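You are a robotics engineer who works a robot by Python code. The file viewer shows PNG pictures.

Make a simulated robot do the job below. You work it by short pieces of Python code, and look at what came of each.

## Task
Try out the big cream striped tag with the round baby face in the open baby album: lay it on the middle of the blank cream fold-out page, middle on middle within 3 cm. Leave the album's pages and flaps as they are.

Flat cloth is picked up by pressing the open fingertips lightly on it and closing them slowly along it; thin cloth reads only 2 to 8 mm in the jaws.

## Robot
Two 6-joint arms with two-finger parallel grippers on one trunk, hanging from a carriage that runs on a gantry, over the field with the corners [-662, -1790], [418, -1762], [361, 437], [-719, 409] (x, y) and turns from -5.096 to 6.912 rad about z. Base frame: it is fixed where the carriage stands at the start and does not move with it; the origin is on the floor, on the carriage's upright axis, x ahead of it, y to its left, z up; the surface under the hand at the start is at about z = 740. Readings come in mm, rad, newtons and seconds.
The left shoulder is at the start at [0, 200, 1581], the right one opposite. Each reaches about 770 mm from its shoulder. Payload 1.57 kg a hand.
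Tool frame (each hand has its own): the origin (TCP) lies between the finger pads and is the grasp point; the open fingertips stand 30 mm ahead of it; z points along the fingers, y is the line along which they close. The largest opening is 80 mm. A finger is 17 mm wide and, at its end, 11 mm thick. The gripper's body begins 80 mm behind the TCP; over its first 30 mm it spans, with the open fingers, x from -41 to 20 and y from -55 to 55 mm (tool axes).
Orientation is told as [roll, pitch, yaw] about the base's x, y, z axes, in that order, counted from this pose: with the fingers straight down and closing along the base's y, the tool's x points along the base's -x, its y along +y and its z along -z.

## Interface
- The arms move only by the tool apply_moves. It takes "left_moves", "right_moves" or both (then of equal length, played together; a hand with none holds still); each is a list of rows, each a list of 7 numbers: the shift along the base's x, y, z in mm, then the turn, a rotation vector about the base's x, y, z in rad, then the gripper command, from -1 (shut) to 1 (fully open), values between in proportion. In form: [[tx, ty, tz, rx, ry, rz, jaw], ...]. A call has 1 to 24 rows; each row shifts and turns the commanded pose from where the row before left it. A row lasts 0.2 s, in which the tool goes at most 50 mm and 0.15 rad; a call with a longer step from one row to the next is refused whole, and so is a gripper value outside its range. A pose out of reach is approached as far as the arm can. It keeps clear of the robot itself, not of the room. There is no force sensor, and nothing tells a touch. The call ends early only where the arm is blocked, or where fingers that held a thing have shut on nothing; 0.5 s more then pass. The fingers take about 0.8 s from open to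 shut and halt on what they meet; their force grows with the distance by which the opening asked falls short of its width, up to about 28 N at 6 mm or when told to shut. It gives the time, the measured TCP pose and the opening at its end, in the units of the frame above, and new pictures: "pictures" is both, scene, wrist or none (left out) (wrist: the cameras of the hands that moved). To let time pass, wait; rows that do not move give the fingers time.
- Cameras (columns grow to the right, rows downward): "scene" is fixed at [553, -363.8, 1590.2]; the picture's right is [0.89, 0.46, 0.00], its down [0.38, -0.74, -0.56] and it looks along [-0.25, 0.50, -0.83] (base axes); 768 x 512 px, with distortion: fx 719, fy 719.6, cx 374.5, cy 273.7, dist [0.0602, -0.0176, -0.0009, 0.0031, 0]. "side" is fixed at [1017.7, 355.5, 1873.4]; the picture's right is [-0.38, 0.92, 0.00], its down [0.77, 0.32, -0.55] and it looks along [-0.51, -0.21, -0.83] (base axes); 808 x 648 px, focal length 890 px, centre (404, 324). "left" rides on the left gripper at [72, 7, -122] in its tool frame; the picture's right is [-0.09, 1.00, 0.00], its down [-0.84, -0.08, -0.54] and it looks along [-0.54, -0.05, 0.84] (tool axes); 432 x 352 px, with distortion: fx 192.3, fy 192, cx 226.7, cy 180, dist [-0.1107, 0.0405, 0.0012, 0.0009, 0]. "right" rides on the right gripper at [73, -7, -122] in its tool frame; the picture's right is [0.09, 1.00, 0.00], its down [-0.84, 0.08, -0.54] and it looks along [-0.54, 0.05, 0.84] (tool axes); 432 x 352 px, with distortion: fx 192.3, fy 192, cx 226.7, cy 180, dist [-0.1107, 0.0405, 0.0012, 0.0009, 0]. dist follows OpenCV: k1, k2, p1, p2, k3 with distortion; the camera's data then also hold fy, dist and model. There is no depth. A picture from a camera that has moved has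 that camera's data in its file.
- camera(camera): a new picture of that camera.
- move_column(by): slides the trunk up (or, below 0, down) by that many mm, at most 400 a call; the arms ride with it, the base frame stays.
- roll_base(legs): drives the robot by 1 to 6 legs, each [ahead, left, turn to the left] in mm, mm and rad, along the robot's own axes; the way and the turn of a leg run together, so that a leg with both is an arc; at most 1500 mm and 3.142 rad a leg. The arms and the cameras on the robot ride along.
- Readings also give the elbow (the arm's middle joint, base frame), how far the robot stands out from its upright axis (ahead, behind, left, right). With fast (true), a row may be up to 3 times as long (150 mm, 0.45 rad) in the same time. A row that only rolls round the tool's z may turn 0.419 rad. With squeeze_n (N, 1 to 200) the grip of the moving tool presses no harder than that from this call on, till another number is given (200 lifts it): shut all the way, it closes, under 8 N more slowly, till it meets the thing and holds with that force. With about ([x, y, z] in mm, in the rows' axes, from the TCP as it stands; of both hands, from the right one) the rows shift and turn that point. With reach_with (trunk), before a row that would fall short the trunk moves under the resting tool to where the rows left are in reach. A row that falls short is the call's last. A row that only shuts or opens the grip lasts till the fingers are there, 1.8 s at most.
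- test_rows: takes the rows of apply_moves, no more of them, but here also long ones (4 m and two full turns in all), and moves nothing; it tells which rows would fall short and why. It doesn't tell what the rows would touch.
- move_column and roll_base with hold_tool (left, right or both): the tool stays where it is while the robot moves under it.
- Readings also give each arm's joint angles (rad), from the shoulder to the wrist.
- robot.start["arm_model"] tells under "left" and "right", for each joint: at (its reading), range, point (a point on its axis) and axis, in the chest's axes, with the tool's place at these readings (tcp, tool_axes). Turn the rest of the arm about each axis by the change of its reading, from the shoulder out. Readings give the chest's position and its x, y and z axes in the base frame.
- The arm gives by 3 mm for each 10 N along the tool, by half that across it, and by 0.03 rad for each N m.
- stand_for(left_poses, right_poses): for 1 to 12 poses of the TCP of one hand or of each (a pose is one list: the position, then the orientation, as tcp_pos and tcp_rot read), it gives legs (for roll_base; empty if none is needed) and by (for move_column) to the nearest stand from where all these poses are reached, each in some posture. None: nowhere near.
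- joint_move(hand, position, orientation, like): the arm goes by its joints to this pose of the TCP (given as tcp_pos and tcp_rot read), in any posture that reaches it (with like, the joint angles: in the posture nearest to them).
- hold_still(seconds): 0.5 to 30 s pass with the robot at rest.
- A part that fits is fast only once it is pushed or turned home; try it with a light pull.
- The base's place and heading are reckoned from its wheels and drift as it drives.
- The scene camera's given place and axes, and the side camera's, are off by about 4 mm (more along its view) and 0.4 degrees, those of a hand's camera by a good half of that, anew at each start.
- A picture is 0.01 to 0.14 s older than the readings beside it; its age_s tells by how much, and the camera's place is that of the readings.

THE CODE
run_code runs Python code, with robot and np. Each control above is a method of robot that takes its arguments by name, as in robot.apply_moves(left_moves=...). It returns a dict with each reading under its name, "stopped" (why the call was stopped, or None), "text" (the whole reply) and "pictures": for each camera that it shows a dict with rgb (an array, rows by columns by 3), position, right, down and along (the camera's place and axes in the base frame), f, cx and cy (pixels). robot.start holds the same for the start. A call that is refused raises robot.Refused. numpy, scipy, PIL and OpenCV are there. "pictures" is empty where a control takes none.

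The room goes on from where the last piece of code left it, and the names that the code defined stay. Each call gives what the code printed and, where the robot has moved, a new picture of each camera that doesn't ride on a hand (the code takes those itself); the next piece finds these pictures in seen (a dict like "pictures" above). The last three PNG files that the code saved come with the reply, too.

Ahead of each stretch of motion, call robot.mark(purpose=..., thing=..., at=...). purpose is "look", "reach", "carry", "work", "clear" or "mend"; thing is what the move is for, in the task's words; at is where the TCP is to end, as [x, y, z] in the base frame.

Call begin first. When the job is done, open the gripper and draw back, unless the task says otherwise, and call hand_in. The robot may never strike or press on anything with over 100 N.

Request:
begin()

```text
The code runs in /workdir/runs/start0.
time: 0.0
left_tcp_pos: [228.9, 199.6, 946.9]
left_tcp_rot: [0.001, -0.5, 0.0]
left_gripper_width: 80.0
left_joint angles: [0.0, -0.342, 0.0, 1.422, 0.0, -0.579, 0.0]
left_elbow: [-70.2, 199.0, 1286.1]
right_tcp_pos: [326.9, -72.3, 946.8]
right_tcp_rot: [0.0, 0.001, 0.0]
right_gripper_width: 80.1
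right_joint angles: [-0.372, 0.517, 0.0, 0.443, 0.0, -0.96, 0.372]
right_elbow: [165.8, -137.0, 1333.2]
trunk travel left (down, up): [-581.0, 55.0]
robot x, y, heading: [0.7, 2.6, -0.003]
stands out: [376.0, 131.0, 263.0, 281.0]
chest position: [0.8, -0.2, 1581.2]
chest axes: [[1.0, 0.0, 0.0], [0.0, 1.0, 0.0], [0.0, 0.0, 1.0]]
at 0 s; pictures: scene, side
```

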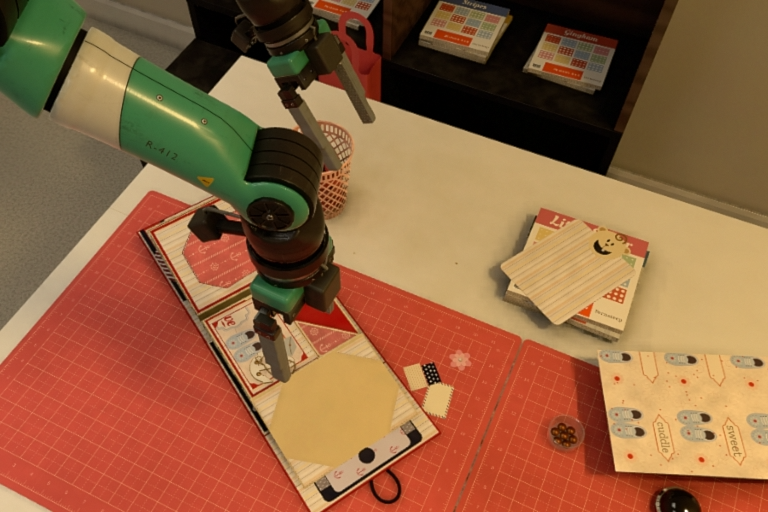

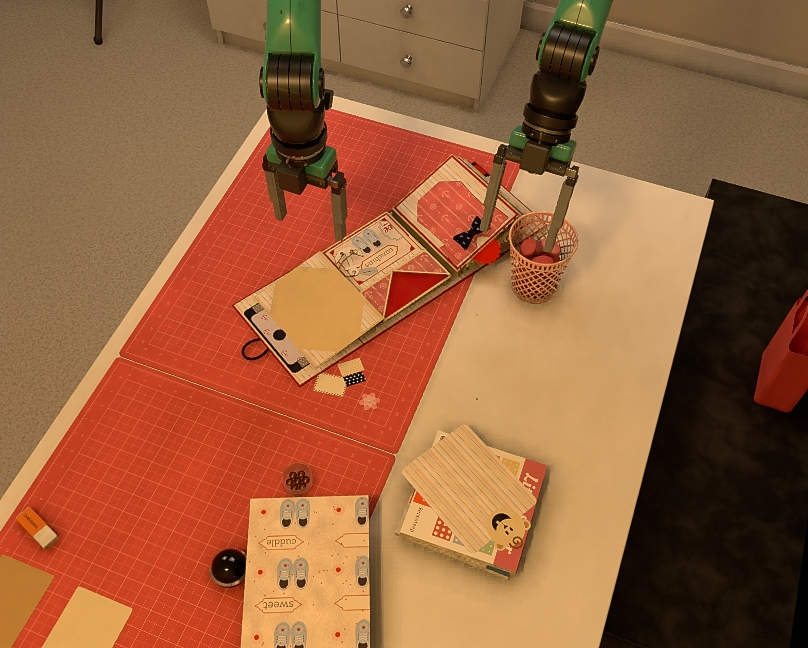

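```python
import cv2, numpy as np
from PIL import Image
S=robot.start
print(S.keys())
for k,v in S['pictures'].items():
    print(k,{a:(b if a!='rgb' else b.shape) for a,b in v.items()})
print(S['arm_model'])
def crop(p,box,s,name):
    im=Image.fromarray(p['rgb']).crop(box); im=im.resize((im.width*s,im.height*s),Image.BICUBIC); im.save(name)
P=S['pictures']
crop(P['scene'],(480,190,680,350),5,'a.png')
crop(P['side'],(380,410,570,600),5,'b.png')
crop(P['side'],(220,200,470,420),4,'c.png')
```

```text
dict_keys(['stopped', 'text', 'time', 'left_tcp_pos', 'left_tcp_rot', 'left_gripper_width', 'left_joint angles', 'left_elbow', 'right_tcp_pos', 'right_tcp_rot', 'right_gripper_width', 'right_joint angles', 'right_elbow', 'trunk travel left (down, up)', 'robot x, y, heading', 'stands out', 'chest position', 'chest axes', 'pictures', 'arm_model'])
scene {'position': array([ 553. , -363.8, 1590.2]), 'right': array([0.8903, 0.4553, 0.    ]), 'down': array([ 0.3779, -0.7388, -0.558 ]), 'along': array([-0.2541,  0.4968, -0.8298]), 'f': 719.0, 'cx': 374.5, 'cy': 273.7, 'fy': 719.6, 'dist': array([ 0.0602, -0.0176, -0.0009,  0.0031,  0.    ]), 'model': 'radial', 'age_s': 0.119, 'rgb': (512, 768, 3)}
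right {'position': array([ 256.1,  -77.6, 1068. ]), 'right': array([-9.220e-02,  9.957e-01,  2.000e-04]), 'down': array([0.837 , 0.0773, 0.5418]), 'along': array([ 0.5395,  0.0501, -0.8404]), 'f': 192.3, 'cx': 226.7, 'cy': 180.0, 'fy': 192.0, 'dist': array([-0.1107,  0.0405,  0.0012,  0.0009,  0.    ]), 'model': 'radial', 'age_s': 0.098, 'rgb': (352, 432, 3)}
left {'position': array([ 108.2,  205.7, 1018.9]), 'right': array([0.081 , 0.9957, 0.0439]), 'down': array([ 0.4744, -0.0772,  0.8769]), 'along': array([ 0.8766, -0.0502, -0.4786]), 'f': 192.3, 'cx': 226.7, 'cy': 180.0, 'fy': 192.0, 'dist': array([-0.1107,  0.0405,  0.0012,  0.0009,  0.    ]), 'model': 'radial', 'age_s': 0.109, 'rgb': (352, 432, 3)}
side {'position': array([1017.7,  355.5, 1873.4]), 'right': array([-0.384 ,  0.9233,  0.    ]), 'down': array([ 0.7688,  0.3198, -0.5537]), 'along': array([-0.5113, -0.2126, -0.8327]), 'f': 890.2, 'cx': 404.0, 'cy': 324.0, 'age_s': 0.1, 'rgb': (648, 808, 3)}
{'left': {'at': [-0.00017, -0.34243, 0.0, 1.42192, 0.00052, -0.57927, -0.00017], 'range': [[-1.8675, 1.8675], [-1.15192, 2.16421], [0.0, 0.0], [0.03491, 2.56563], [-2.86234, 2.86234], [-0.95993, 2.00713], [-3.00197, 3.00197]], 'point': [[0.0, 199.6, 95.2], [0.0, 199.6, 0.0], [-30.5, 199.6, -85.6], [-70.2, 199.6, -296.5], [-19.7, 199.6, -361.5], [121.3, 199.5, -436.9], [154.9, 199.5, -498.3]], 'axis': [[0.0, 0.0, 1.0], [-0.0002, -1.0, 0.0], [0.0, 0.0, 0.0], [-0.0002, -1.0, 0.0], [-0.8817, 0.0002, 0.4717], [0.0, -1.0, 0.0004], [-0.4797, 0.0004, 0.8774]], 'slides': [False, False, False, False, False, False, False], 'tcp': [229.2, 199.5, -634.3], 'tool_axes': [[-0.8774, 0.0, -0.4797], [0.0002, 1.0, -0.0003], [0.4797, -0.0004, -0.8774]]}, 'right': {'at': [-0.37158, 0.51662, 0.0, 0.44349, -0.00035, -0.95993, 0.37158], 'range':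 [[-1.8675, 1.8675], [-1.15192, 2.16421], [0.0, 0.0], [0.03491, 2.56563], [-2.86234, 2.86234], [-0.95993, 2.00713], [-3.00197, 3.00197]], 'point': [[0.0, -199.6, 95.2], [0.0, -199.6, 0.0], [41.8, -183.3, -79.0], [166.5, -134.7, -246.8], [206.1, -119.3, -317.4], [328.1, -71.7, -409.0], [328.1, -71.7, -479.0]], 'axis': [[0.0, 0.0, -1.0], [0.3631, -0.9318, 0.0], [0.0, 0.0, 0.0], [0.3631, -0.9318, 0.0], [0.7634, 0.2974, -0.5734], [0.3632, -0.9317, 0.0002], [0.0003, -0.0002, -1.0]], 'slides': [False, False, False, False, False, False, False], 'tcp': [328.2, -71.8, -634.0], 'tool_axes': [[-1.0, -0.0001, -0.0003], [-0.0001, 1.0, -0.0002], [0.0003, -0.0002, -1.0]]}}
at 0 s; pictures: a.png, b.png, c.png
```

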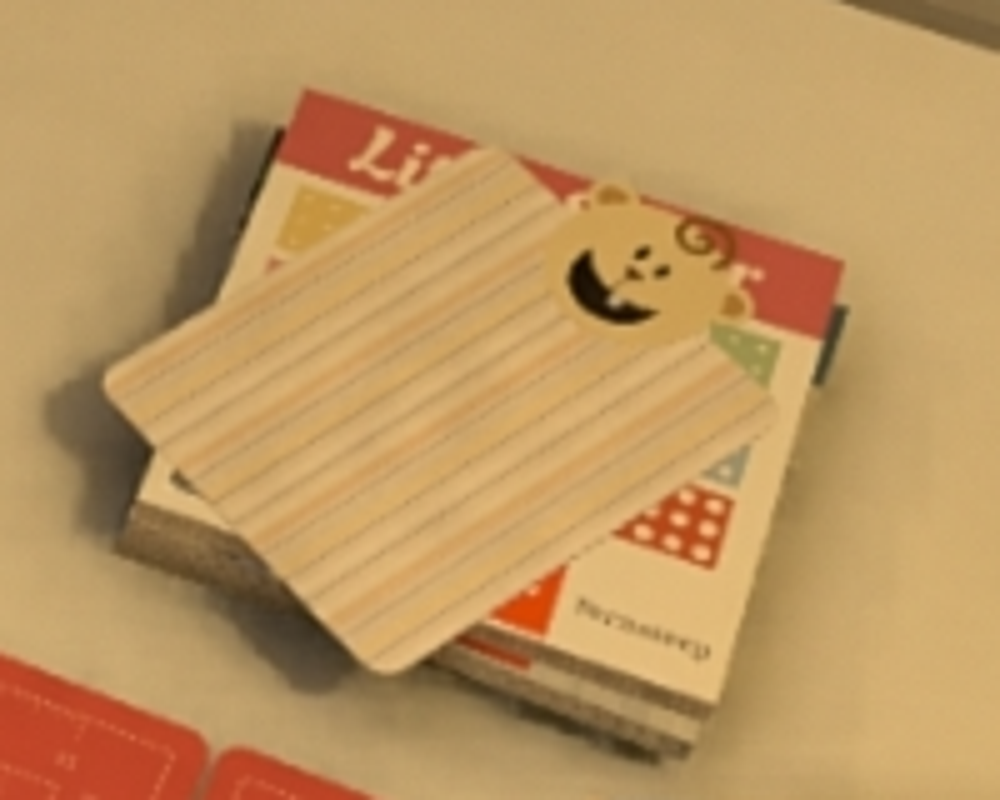

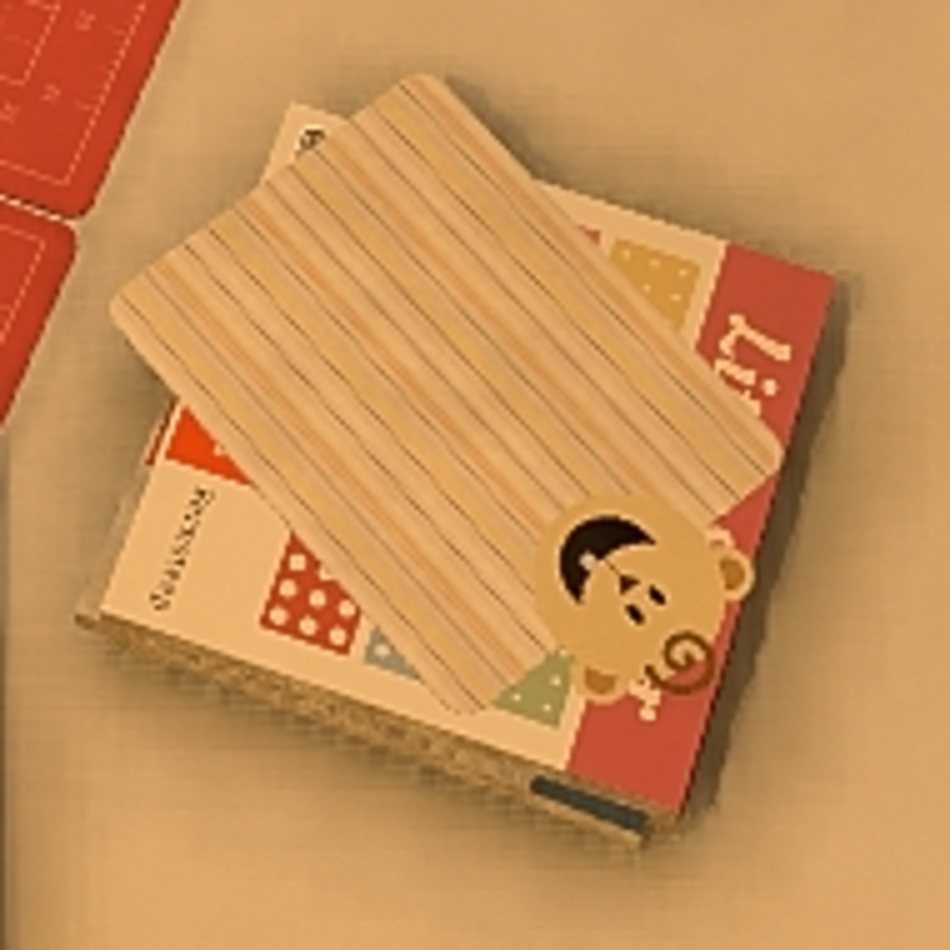

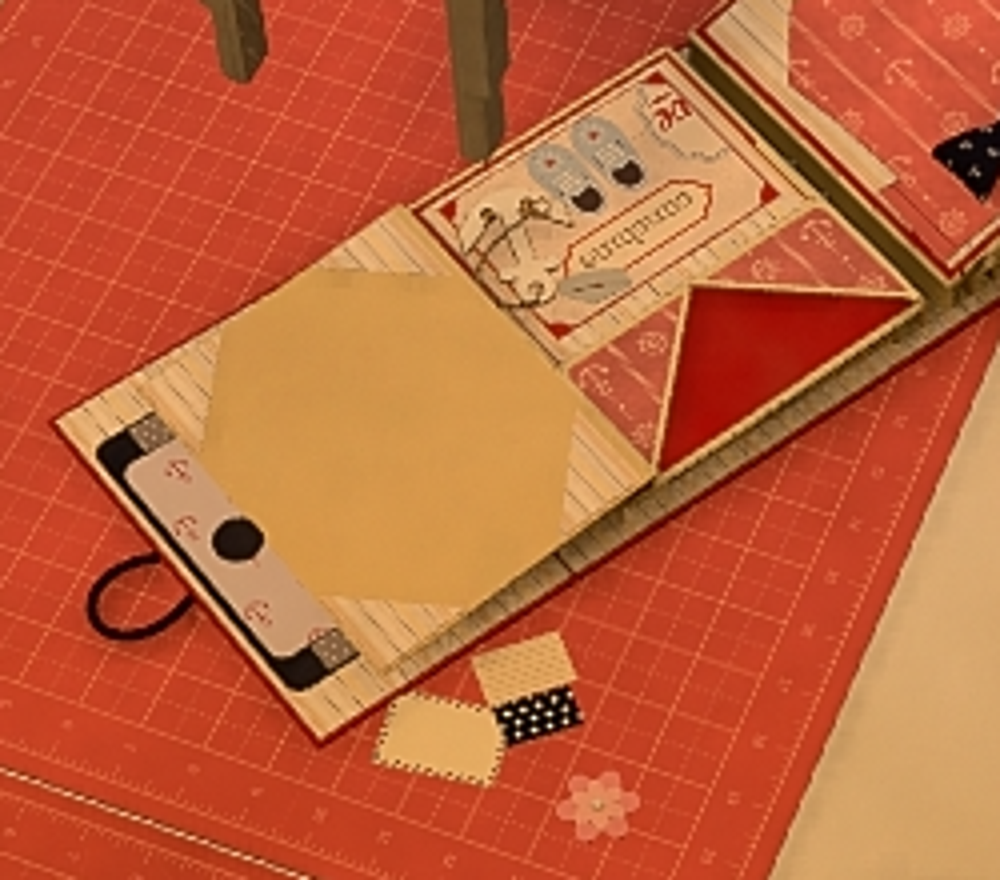

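```python
def ray(p,uv):
    K=np.array([[p['f'],0,p['cx']],[0,p.get('fy',p['f']),p['cy']],[0,0,1.]])
    d=np.array(p.get('dist',np.zeros(5)),float)
    n=cv2.undistortPoints(np.array([[uv]],float),K,d)[0,0]
    v=p['right']*n[0]+p['down']*n[1]+p['along']
    return np.array(p['position'],float),v/np.linalg.norm(v)
def proj(p,X):
    X=np.atleast_2d(np.array(X,float))-p['position']
    Xc=np.stack([X@p['right'],X@p['down'],X@p['along']],1)
    K=np.array([[p['f'],0,p['cx']],[0,p.get('fy',p['f']),p['cy']],[0,0,1.]])
    d=np.array(p.get('dist',np.zeros(5)),float)
    return cv2.projectPoints(Xc,np.zeros(3),np.zeros(3),K,d)[0][:,0]
def tri(*obs):
    A=np.zeros((3,3));b=np.zeros(3);rs=[]
    for p,uv in obs:
        o,v=ray(p,uv);M=np.eye(3)-np.outer(v,v);A+=M;b+=M@o;rs.append((o,M))
    X=np.linalg.solve(A,b)
    return X,[np.linalg.norm(M@(X-o)) for o,M in rs]
def onz(p,uv,z):
    o,v=ray(p,uv);return o+v*(z-o[2])/v[2]
np.set_printoptions(precision=1,suppress=True)
A=lambda x,y:(480+(x+.5)/5-.5,190+(y+.5)/5-.5)
B=lambda x,y:(380+(x+.5)/5-.5,410+(y+.5)/5-.5)
pts={'tagBL':((98,380),(425,65)),'tagBR':((378,682),(100,305)),'tagTL':((497,140),(792,462)),'tagTR':((787,410),(463,722)),
'nose':((633,272),(627,583)),'padTL':((305,89),(835,275)),'padTR':((845,263),(682,812)),'padBR':((718,706),(100,612)),'padBL':((135,500),(293,102)),
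}
for k,(a,b) in pts.items():
    print(k,*tri((P['scene'],A(*a)),(P['side'],B(*b))))
crop(P['scene'],(230,290,480,512),4,'a.png')
crop(P['left'],(0,0,432,352),2,'b.png')
crop(P['right'],(0,0,432,352),2,'c.png')
```

```text
tagBL [453.2 215.8 767.9] [np.float64(5.043842522353849), np.float64(5.043842522353851)]
tagBR [553.6 160.4 766.1] [np.float64(5.491632722910613), np.float64(5.491632722910509)]
tagTL [524.5 346.4 766.8] [np.float64(5.902903245425838), np.float64(5.9029032454259225)]
tagTR [624.1 290.9 767.6] [np.float64(6.186137211348897), np.float64(6.186137211348905)]
nose [573.2 317.3 767.8] [np.float64(6.03575379944251), np.float64(6.035753799442591)]
padTL [468.7 340.4 765.9] [np.float64(5.546273954288571), np.float64(5.546273954288555)]
padTR [624.3 349.6 764.9] [np.float64(5.656863880971751), np.float64(5.656863880971694)]
padBR [633.3 193.7 766.1] [np.float64(5.20225352100443), np.float64(5.202253521004494)]
padBL [476.4 185.7 764.7] [np.float64(5.139487281123403), np.float64(5.1394872811234)]
at 0 s; pictures: a.png, b.png, c.png
```

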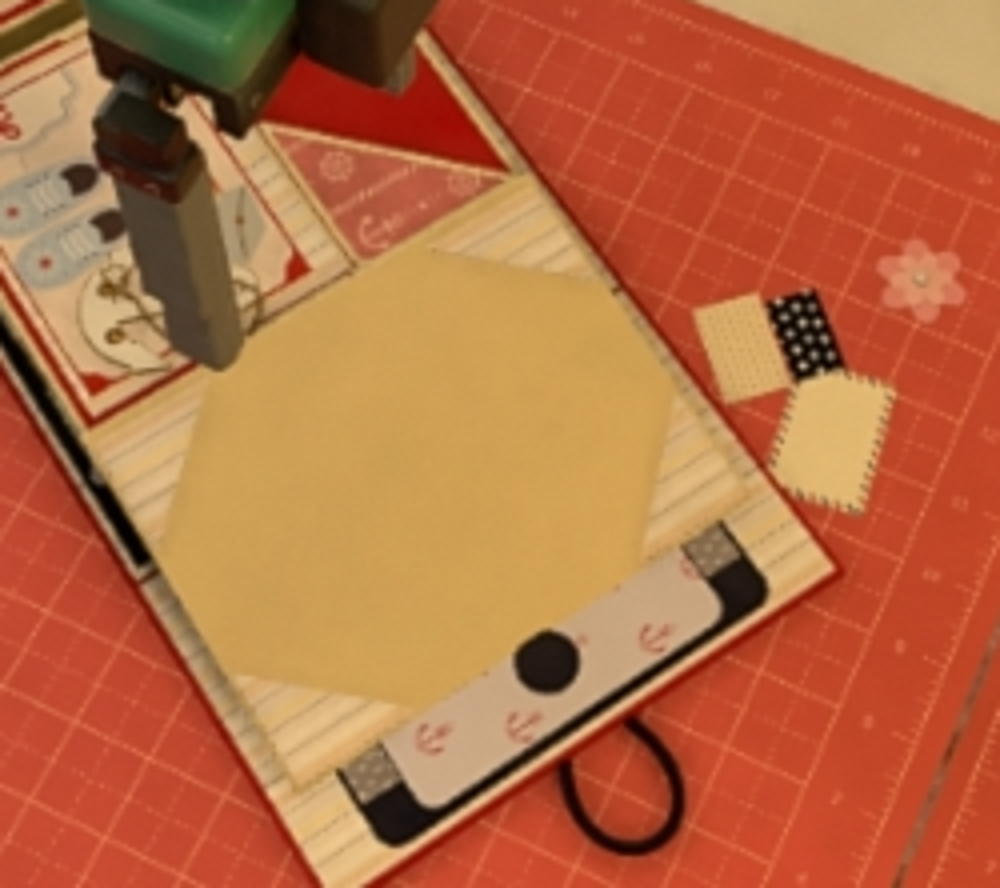

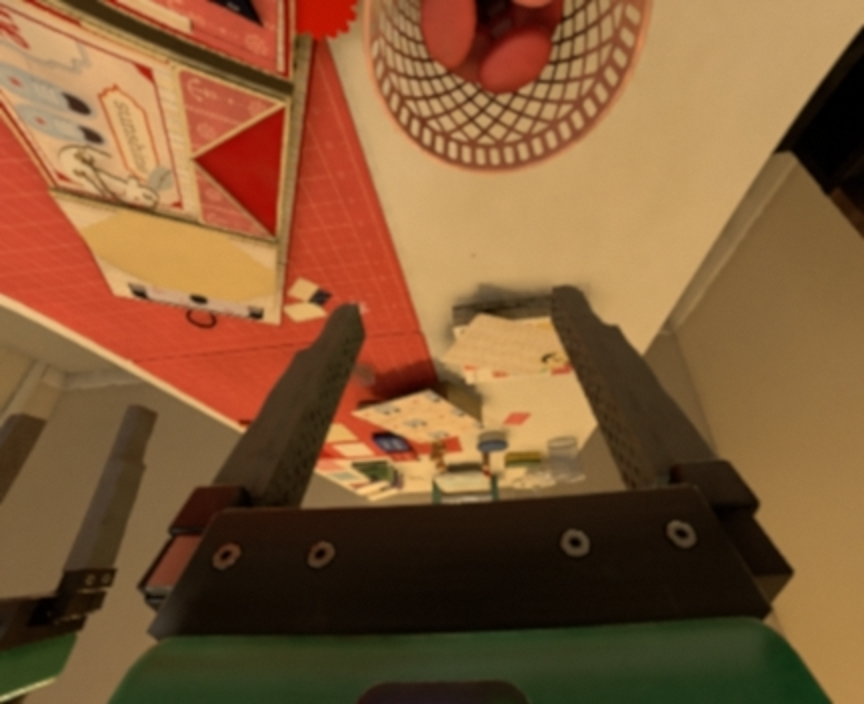

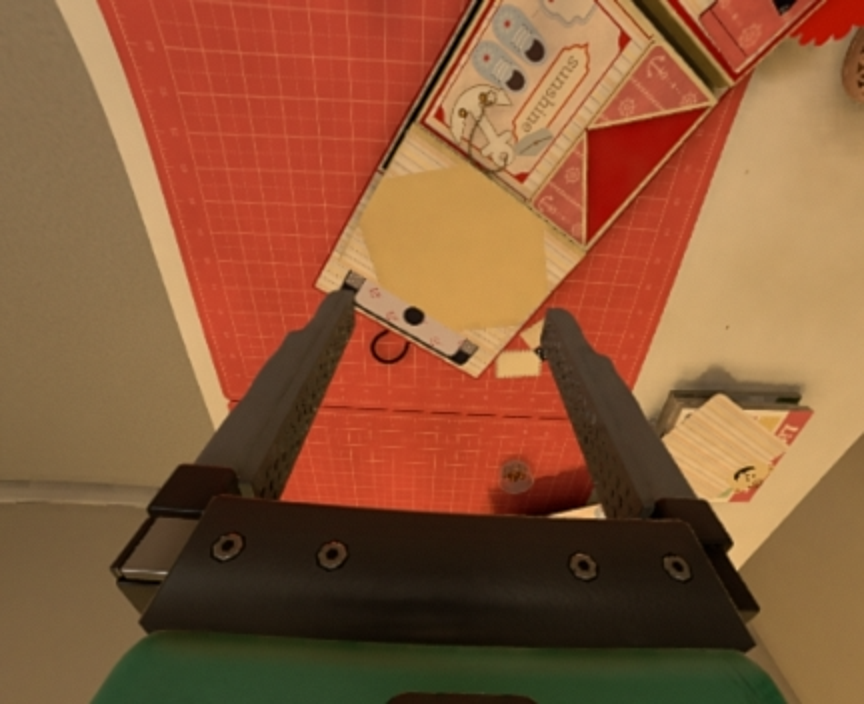

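```python
from scipy.spatial.transform import Rotation as Rot
R0=np.diag([-1.,1,-1])
def Rtool(rpy): return Rot.from_euler('xyz',rpy).as_matrix()@R0
def rpy_of(R): return Rot.from_matrix(R@R0.T).as_euler('xyz')
def avgcam(name,n=6):
    ps=[robot.camera(camera=name)['pictures'][name] for i in range(n)]
    p=dict(ps[-1]); p['rgb']=np.mean([q['rgb'].astype(float) for q in ps],0).round().astype(np.uint8); return p
Q={k:avgcam(k,3) for k in ['scene','side','left','right']}
def cropm(p,box,s,name,pts=(),gamma=1.0):
    a=(255*(p['rgb']/255.)**gamma).astype(np.uint8)
    im=Image.fromarray(a).crop(box); im=np.array(im.resize((im.width*s,im.height*s),Image.BICUBIC))
    if len(pts):
        for u,v in proj(p,pts):
            cv2.drawMarker(im,(int(round((u-box[0]+.5)*s-.5)),int(round((v-box[1]+.5)*s-.5))),(0,255,255),cv2.MARKER_CROSS,9,1)
    Image.fromarray(im).save(name)
def tips(r,h):
    R=Rtool(r[h+'_tcp_rot']);t=np.array(r[h+'_tcp_pos']);w=r[h+'_gripper_width']/2
    return [t+R@np.array([x,s*y,30]) for s in(-1,1) for y in (w,w+11) for x in(-8.5,8.5)]
T=tips(S,'left')+tips(S,'right')
cropm(Q['side'],(240,100,600,270),4,'a.png',T,.7)
cropm(Q['scene'],(220,40,400,400),3,'b.png',T,.7)
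cropm(Q['right'],(140,40,432,270),4,'c.png',T,.8)
```

```text
at 0 s; pictures: a.png, b.png, c.png
```

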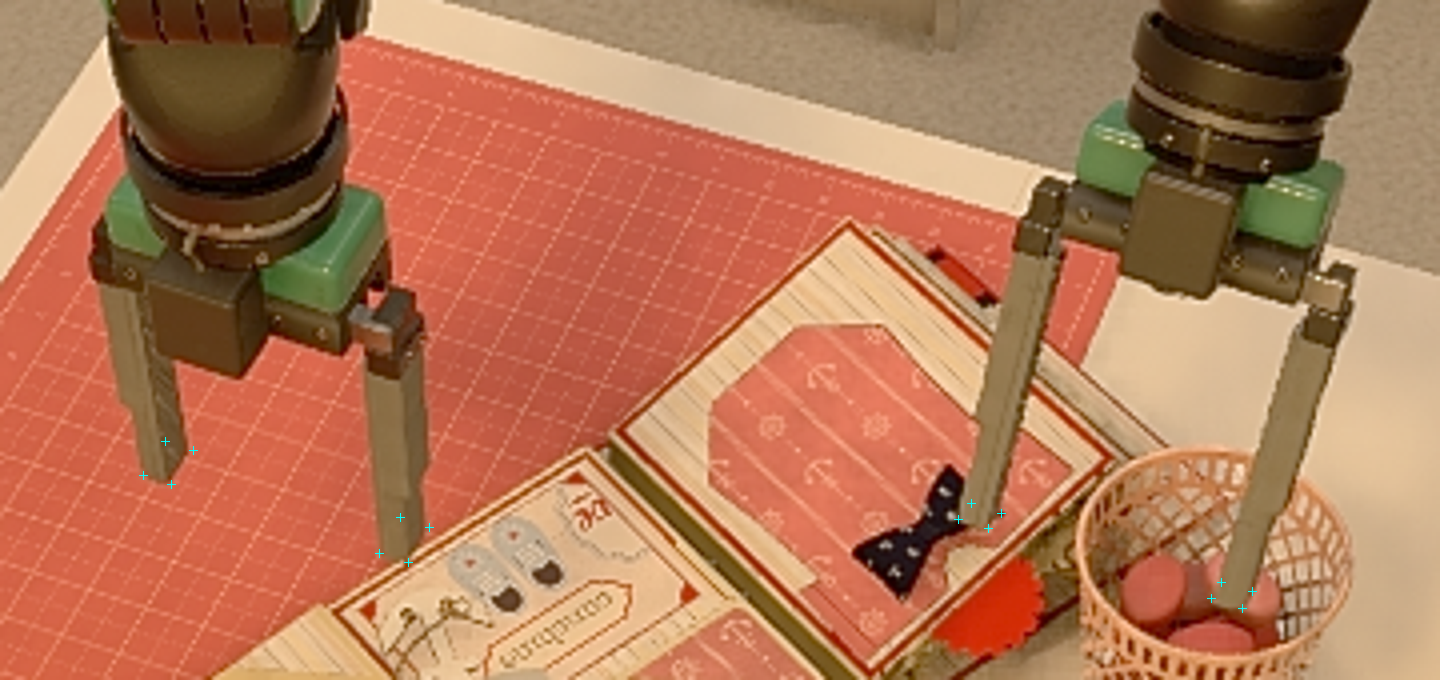

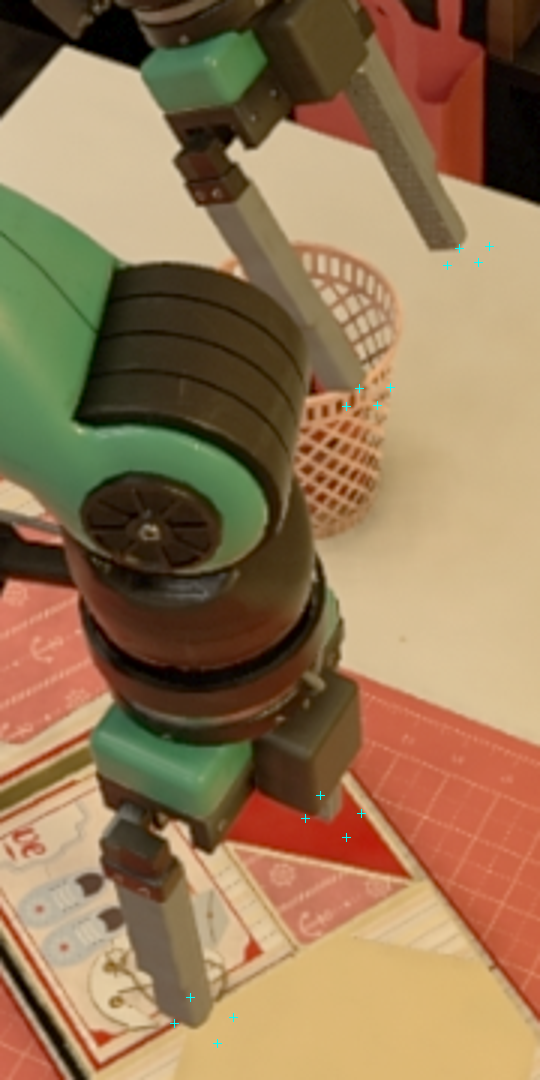

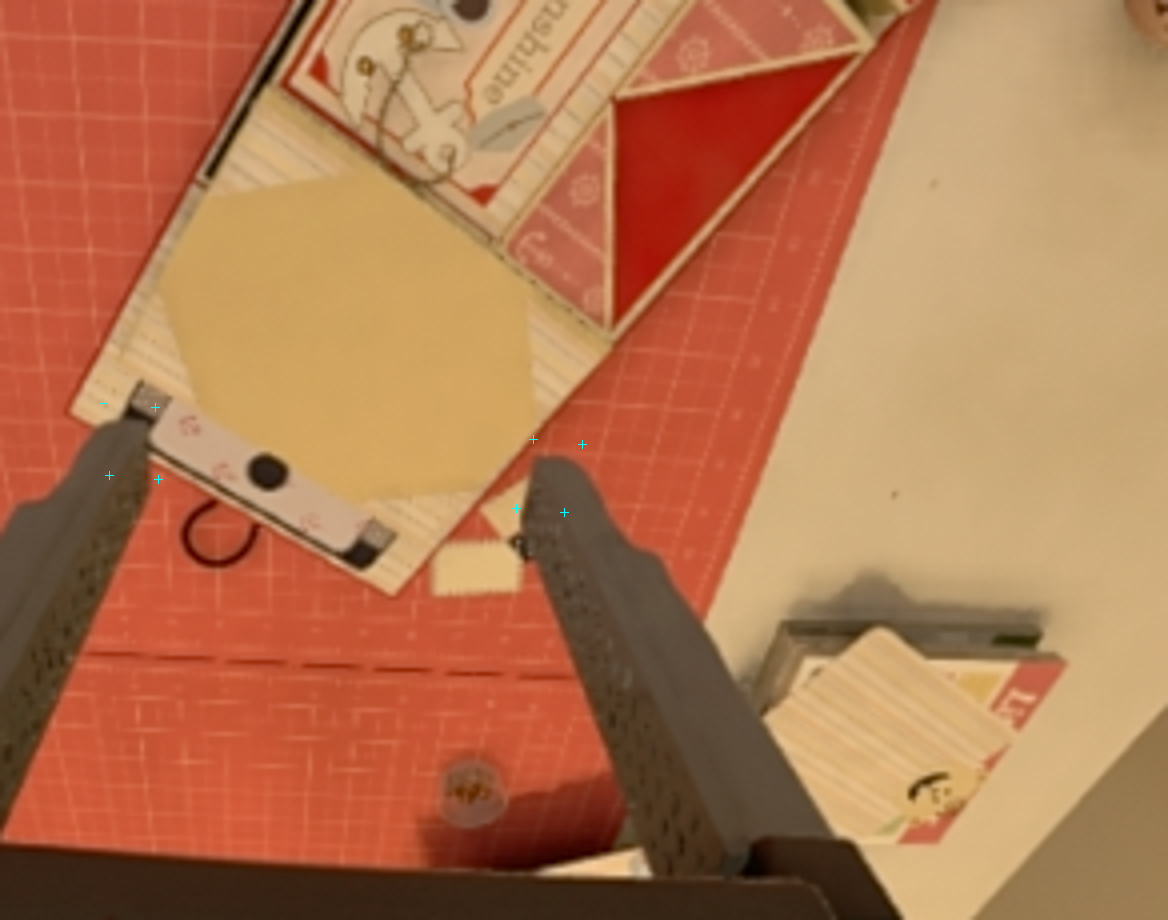

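```python
cropm(Q['left'],(0,20,320,220),4,'a.png',T,.9)
cropm(Q['side'],(225,240,405,420),6,'b.png',(),1.1)
cropm(Q['scene'],(490,260,640,360),8,'c.png',(),.8)
```

```text
at 0 s; pictures: a.png, b.png, c.png
```

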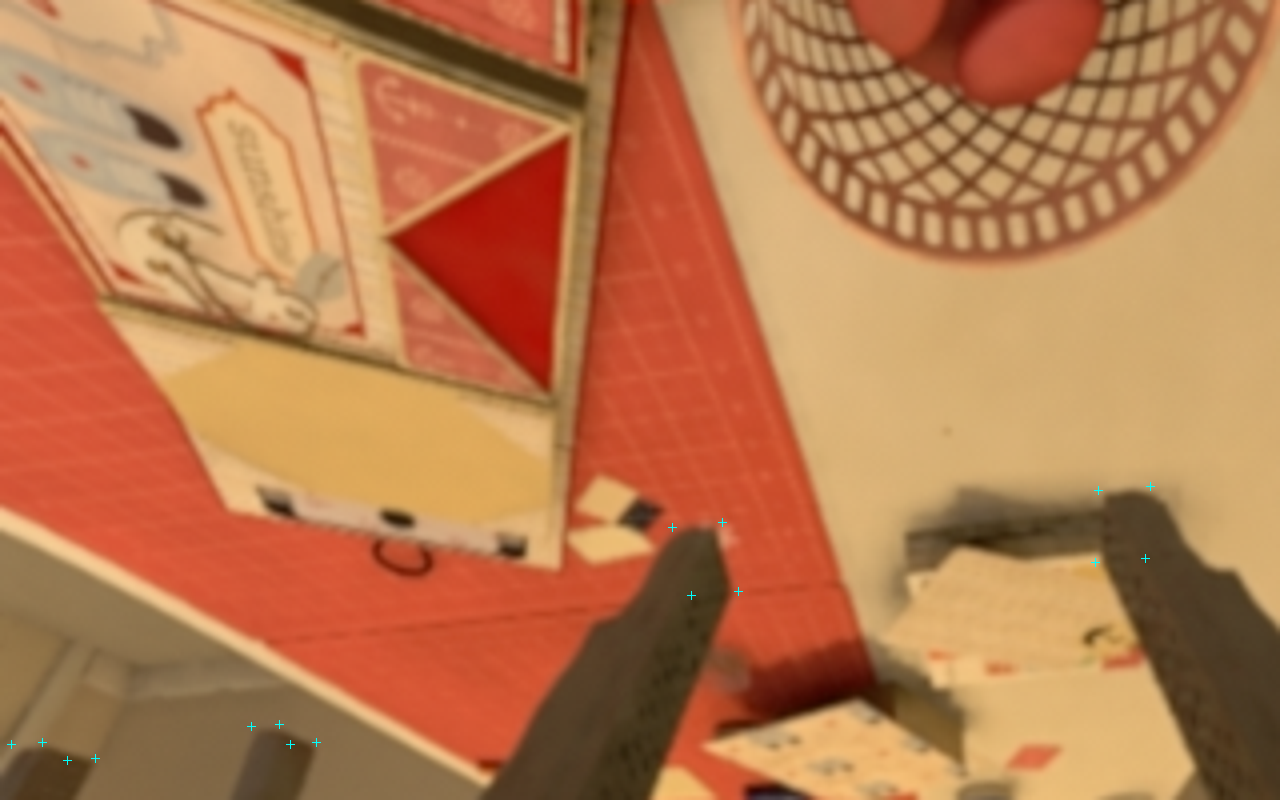

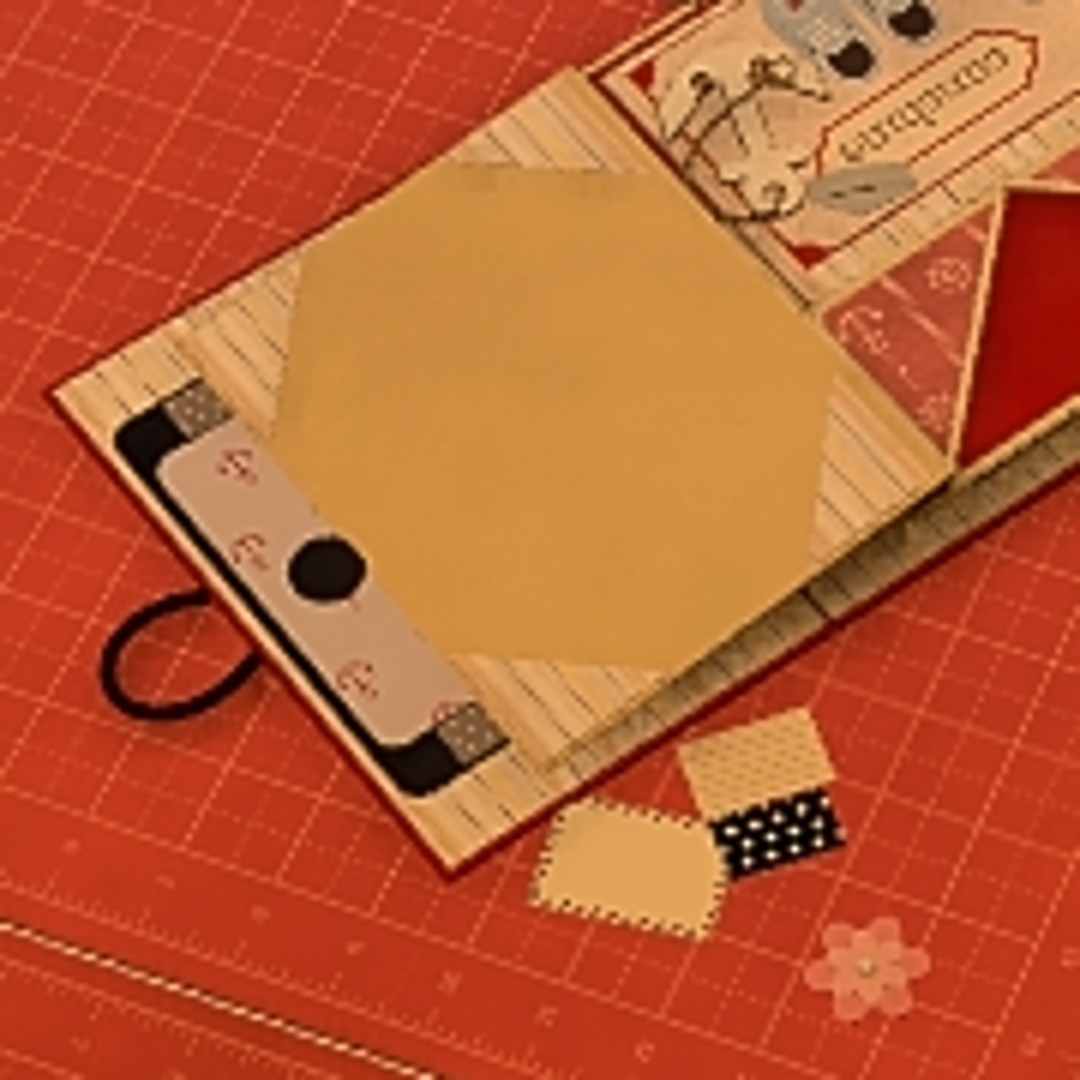

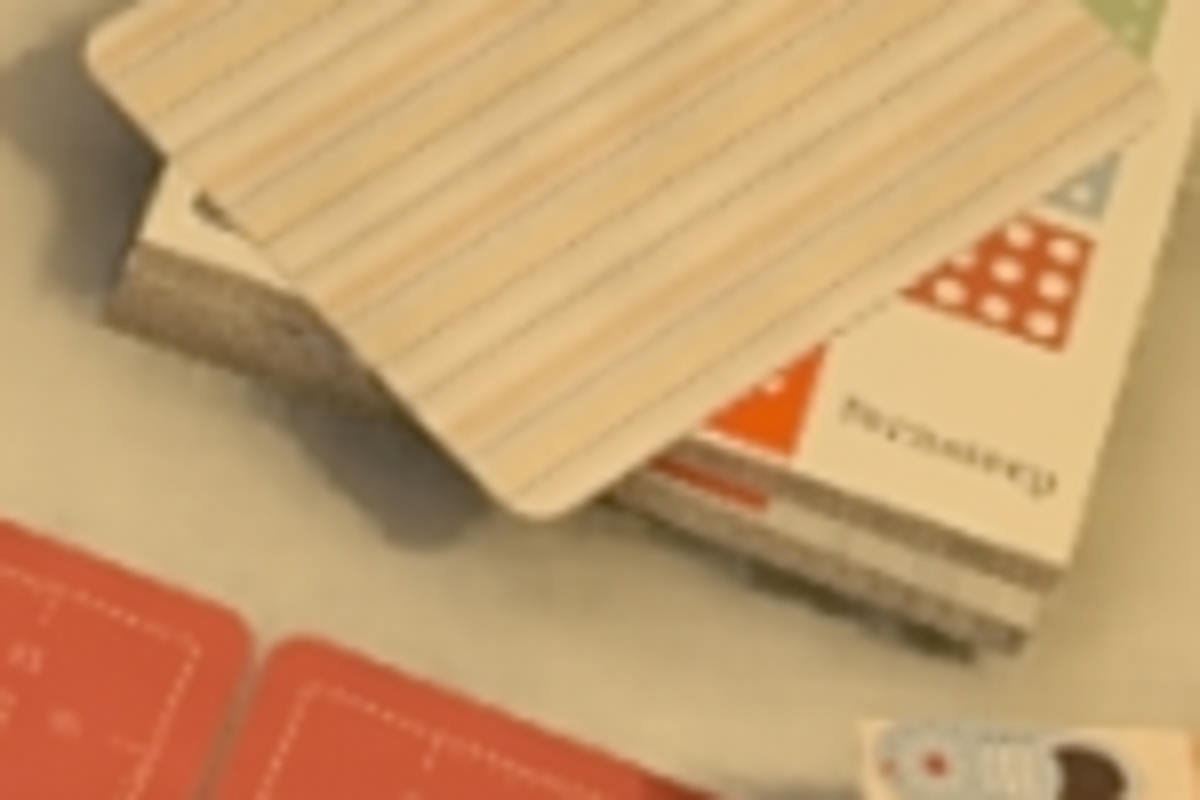

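```python
from scipy.optimize import least_squares
def mk(x0,y0,s): return lambda x,y:(x0+(x+.5)/s-.5,y0+(y+.5)/s-.5)
As=mk(230,290,4);Cs=mk(225,240,6);C4=mk(220,200,4);Rr=mk(140,40,4);Ll=mk(0,20,4);Sf=mk(220,40,3);Df=mk(240,100,4);S8=mk(490,260,8)
obs={k:{'scene':A(*a),'side':B(*b)} for k,(a,b) in pts.items()}
obs['padTL']['right']=Rr(1067,661);obs['padTR']['right']=Rr(937,842);obs['tagBL']['right']=Rr(880,621);obs['tagBL']['left']=Ll(958,545)
obs['padBL']['left']=Ll(907,575);obs['tagBR']['left']=Ll(884,640)
obs.update({
'dot':{'scene':As(547,661),'side':Cs(326,568),'right':Rr(267,471),'left':Ll(397,518)},
'flower':{'scene':As(920,280),'side':Cs(866,967)},
'coverA':{'scene':As(843,571),'side':Cs(450,880),'right':Rr(394,598),'left':Ll(561,571)},
'coverB':{'side':Cs(45,392),'right':Rr(67,412),'left':Ll(226,511)},
'hingeLo':{'scene':As(85,432),'side':Cs(575,66),'right':Rr(273,85),'left':Ll(100,298)},
'hingeHi':{'scene':As(528,175),'side':Cs(953,478),'right':Rr(612,345),'left':Ll(554,404)},
'outLo':{'scene':As(297,789),'side':Cs(168,332)},
'outHi':{'scene':As(749,494),'side':Cs(546,770)},
'redApex':{'side':Cs(1003,192),'right':Rr(616,100),'left':Ll(391,238)},
'redB':{'scene':As(508,174),'side':Cs(958,468),'right':Rr(613,330),'left':Ll(550,395)},
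'redC':{'side':C4(912,299),'right':Rr(862,52),'left':Ll(573,133)},
'frameC':{'scene':As(312,270),'side':Cs(806,271),'right':Rr(487,207),'left':Ll(365,336)},
'speck':{'scene':Sf(402,638),'side':(477,398.7),'right':Rr(895,494),'left':Ll(946,431)},
'scrap':{'scene':As(694,311),'side':Cs(808,706),'left':Ll(602,474)},
})
# fingertip end-face centres (known 3D)
Tc=[np.mean(T[i*4:i*4+4],0) for i in range(4)]
known=[('side',Tc[0],Df(979,515)),('side',Tc[1],Df(1234,595)),('side',Tc[2],Df(165,463)),('side',Tc[3],Df(403,541)),
('scene',Tc[0],Sf(345,381)),('scene',Tc[1],Sf(449,240)),('scene',Tc[2],Sf(184,1004)),('scene',Tc[3],Sf(315,800)),
('right',Tc[2],Rr(127,446)),('right',Tc[3],Rr(550,482)),('left',Tc[0],Ll(699,557)),('left',Tc[1],Ll(1126,524))]
cams=['scene','side','left','right']
def adj(p,d):
    q=dict(p);R=Rot.from_rotvec(d[3:]).as_matrix()
    q['position']=p['position']+d[:3]
    for k in('right','down','along'):q[k]=R@p[k]
    return q
names=list(obs)
X0=np.array([tri(*[(Q[c],uv) for c,uv in obs[n].items()])[0] for n in names])
def res(x):
    C={c:adj(Q[c],x[i*6:i*6+6]) for i,c in enumerate(cams)};X=x[24:].reshape(-1,3);r=[]
    for n,Xn in zip(names,X):
        for c,uv in obs[n].items(): r+=list((proj(C[c],Xn)[0]-uv)/.5)
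    for c,Xn,uv in known: r+=list((proj(C[c],Xn)[0]-uv)/1.0)
    for i,c in enumerate(cams):
        k=1 if i<2 else .6
        r+=list(x[i*6:i*6+3]/(4*k))+list(x[i*6+3:i*6+6]/(.007*k))
    return np.array(r)
sol=least_squares(res,np.r_[np.zeros(24),X0.ravel()],x_scale='jac',loss='soft_l1')
D={c:sol.x[i*6:i*6+6] for i,c in enumerate(cams)}
for c in cams: print(c,D[c][:3],np.degrees(D[c][3:])*10)
C={c:adj(Q[c],D[c]) for c in cams}
W=dict(zip(names,sol.x[24:].reshape(-1,3)))
for n in names: print(n,W[n],[round(float(np.linalg.norm(proj(C[c],W[n])[0]-uv)),1) for c,uv in obs[n].items()])
print([ (c,(proj(C[c],Xn)[0]-uv)) for c,Xn,uv in known])
```

```text
scene [ 0.2 -0.6 -1.9] [-0.8 -4.7 -4. ]
side [-0.7 -0.3  0.4] [-0.  -0.4 -0.5]
left [ 1.4 -0.2 -0.2] [-1.2  1.9 -0.5]
right [-0.4 -0.4 -1.2] [1.4 0.4 0.7]
tagBL [459.  214.8 768.2] [0.9, 0.4, 0.4, 0.2]
tagBR [559.6 159.1 768.1] [0.1, 0.2, 1.3]
tagTL [531.5 344.3 768.9] [0.0, 0.0]
tagTR [630.4 288.7 769.8] [0.4, 0.4]
nose [579.9 315.1 770. ] [0.2, 0.2]
padTL [475.8 338.6 767.6] [0.3, 0.3, 0.2]
padTR [630.9 347.2 767.4] [0.2, 0.1, 0.1]
padBR [639.1 191.8 768.4] [0.2, 0.2]
padBL [483.2 184.2 767.5] [0.4, 0.3, 0.5]
dot [415.  -99.4 745.9] [0.1, 0.1, 0.3, 0.2]
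flower [465.1  71.1 741.8] [0.0, 0.0]
coverA [482.8 -32.  743.6] [0.1, 0.4, 0.1, 0.3]
coverB [ 393.8 -191.2  745. ] [0.1, 0.0, 0.0]
hingeLo [ 257.2 -103.9  761.9] [0.3, 0.2, 0.3, 0.1]
hingeHi [337.3  39.1 758.9] [0.2, 0.1, 0.2, 0.6]
outLo [ 368.4 -167.7  751.4] [0.1, 0.1]
outHi [446.7 -23.  745. ] [0.1, 0.1]
redApex [250.   17.4 759.9] [0.9, 0.5, 0.6]
redB [332.   38.3 756.9] [1.0, 0.5, 0.2, 0.4]
redC [224.1  99.4 762. ] [0.3, 0.2, 0.3]
frameC [290.7 -22.  756.6] [0.0, 0.3, 0.4, 0.6]
speck [399.1 213.1 739. ] [102.3, 1.0, 0.5, 0.3]
scrap [403.6  28.1 740.9] [0.3, 0.5, 0.4]
[('side', array([-0.2,  0.1])), ('side', array([-0.9, -0.2])), ('side', array([ 0.5, -0.1])), ('side', array([-0.1, -0.3])), ('scene', array([0.7, 0.1])), ('scene', array([-0.6, -0.1])), ('scene', array([-0.1,  0.5])), ('scene', array([-0.7,  0.4])), ('right', array([0.7, 0. ])), ('right', array([-0.2, -0.3])), ('left', array([1.8, 0.4])), ('left', array([-0.1,  0.1]))]
at 0 s; pictures: none, as the robot has not moved
```

```python
obs['speck']['scene']=(456.3,263.2)
sol=least_squares(res,sol.x,x_scale='jac',loss='soft_l1')
D={c:sol.x[i*6:i*6+6] for i,c in enumerate(cams)}
C={c:adj(Q[c],D[c]) for c in cams}
W=dict(zip(names,sol.x[24:].reshape(-1,3)))
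for n in names: print(n,W[n],[round(float(np.linalg.norm(proj(C[c],W[n])[0]-uv)),1) for c,uv in obs[n].items()])
def ortho(p,z,x0,x1,y0,y1,s,name,grid=50,pts=()):
    xs=np.arange(x0,x1,1/s);ys=np.arange(y1,y0,-1/s)
    XX,YY=np.meshgrid(xs,ys);uv=proj(p,np.c_[XX.ravel(),YY.ravel(),np.full(XX.size,z)]).reshape(*XX.shape,2).astype(np.float32)
    im=cv2.remap(p['rgb'],uv[...,0],uv[...,1],cv2.INTER_CUBIC)
    for gx in range(int(np.ceil(x0/grid))*grid,x1,grid):
        cv2.putText(im,str(gx),(int((gx-x0)*s),12),0,.4,(0,255,255))
        for gy in range(int(np.ceil(y0/grid))*grid,y1,grid):
            cv2.drawMarker(im,(int((gx-x0)*s),int((y1-gy)*s)),(0,255,255),cv2.MARKER_CROSS,5,1)
    for gy in range(int(np.ceil(y0/grid))*grid,y1,grid): cv2.putText(im,str(gy),(0,int((y1-gy)*s)),0,.4,(0,255,255))
    for q in pts: cv2.circle(im,(int((q[0]-x0)*s),int((y1-q[1])*s)),4,(0,0,255),1)
    Image.fromarray(im).save(name)
ortho(C['side'],741,-50,950,-450,550,1,'a.png',100)
ortho(C['scene'],768,420,680,120,380,4,'b.png',20)
print('pad bottom corner',onz(C['scene'],S8(105,322),738.5),onz(C['scene'],S8(1020,655),738.5),onz(C['scene'],S8(1020,655),747), 'tip',onz(C['scene'],S8(535,520),769))
print('basket',tri((C['side'],(544,238)),(C['scene'],(321,147))))
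```

```text
tagBL [459.  214.7 768.3] [0.9, 0.4, 0.4, 0.2]
tagBR [559.5 158.9 768.2] [0.1, 0.3, 1.3]
tagTL [531.5 344.2 769. ] [0.1, 0.1]
tagTR [630.3 288.6 769.8] [0.4, 0.4]
nose [579.8 315.  770.1] [0.3, 0.2]
padTL [475.8 338.4 767.7] [0.2, 0.2, 0.3]
padTR [630.8 347.  767.4] [0.1, 0.1, 0.0]
padBR [639.  191.6 768.4] [0.2, 0.2]
padBL [483.1 184.1 767.6] [0.4, 0.2, 0.5]
dot [414.9 -99.4 746. ] [0.1, 0.1, 0.4, 0.2]
flower [465.1  71.  741.9] [0.0, 0.0]
coverA [482.7 -32.1 743.7] [0.1, 0.4, 0.2, 0.3]
coverB [ 393.7 -191.2  745.1] [0.1, 0.1, 0.0]
hingeLo [ 257.2 -103.9  762. ] [0.2, 0.2, 0.3, 0.1]
hingeHi [337.3  39.1 759. ] [0.2, 0.1, 0.2, 0.6]
outLo [ 368.3 -167.8  751.5] [0.1, 0.1]
outHi [446.6 -23.  745. ] [0.1, 0.1]
redApex [250.1  17.4 759.8] [0.9, 0.5, 0.6]
redB [332.   38.3 757.1] [1.0, 0.5, 0.2, 0.3]
redC [224.2  99.3 762. ] [0.3, 0.2, 0.3]
frameC [290.6 -22.  756.7] [0.1, 0.3, 0.4, 0.6]
speck [400.3 213.1 738. ] [0.2, 0.3, 0.2, 0.3]
scrap [403.6  28.  741.1] [0.3, 0.4, 0.4]
pad bottom corner [481.7 184.8 738.5] [639.5 192.4 738.5] [638.7 186.8 747. ] tip [560.  161.1 769. ]
basket (array([177.2, 227.5, 857.1]), [np.float64(1.3754392370006863), np.float64(1.3754392370007642)])
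at 0 s; pictures: a.png, b.png
```

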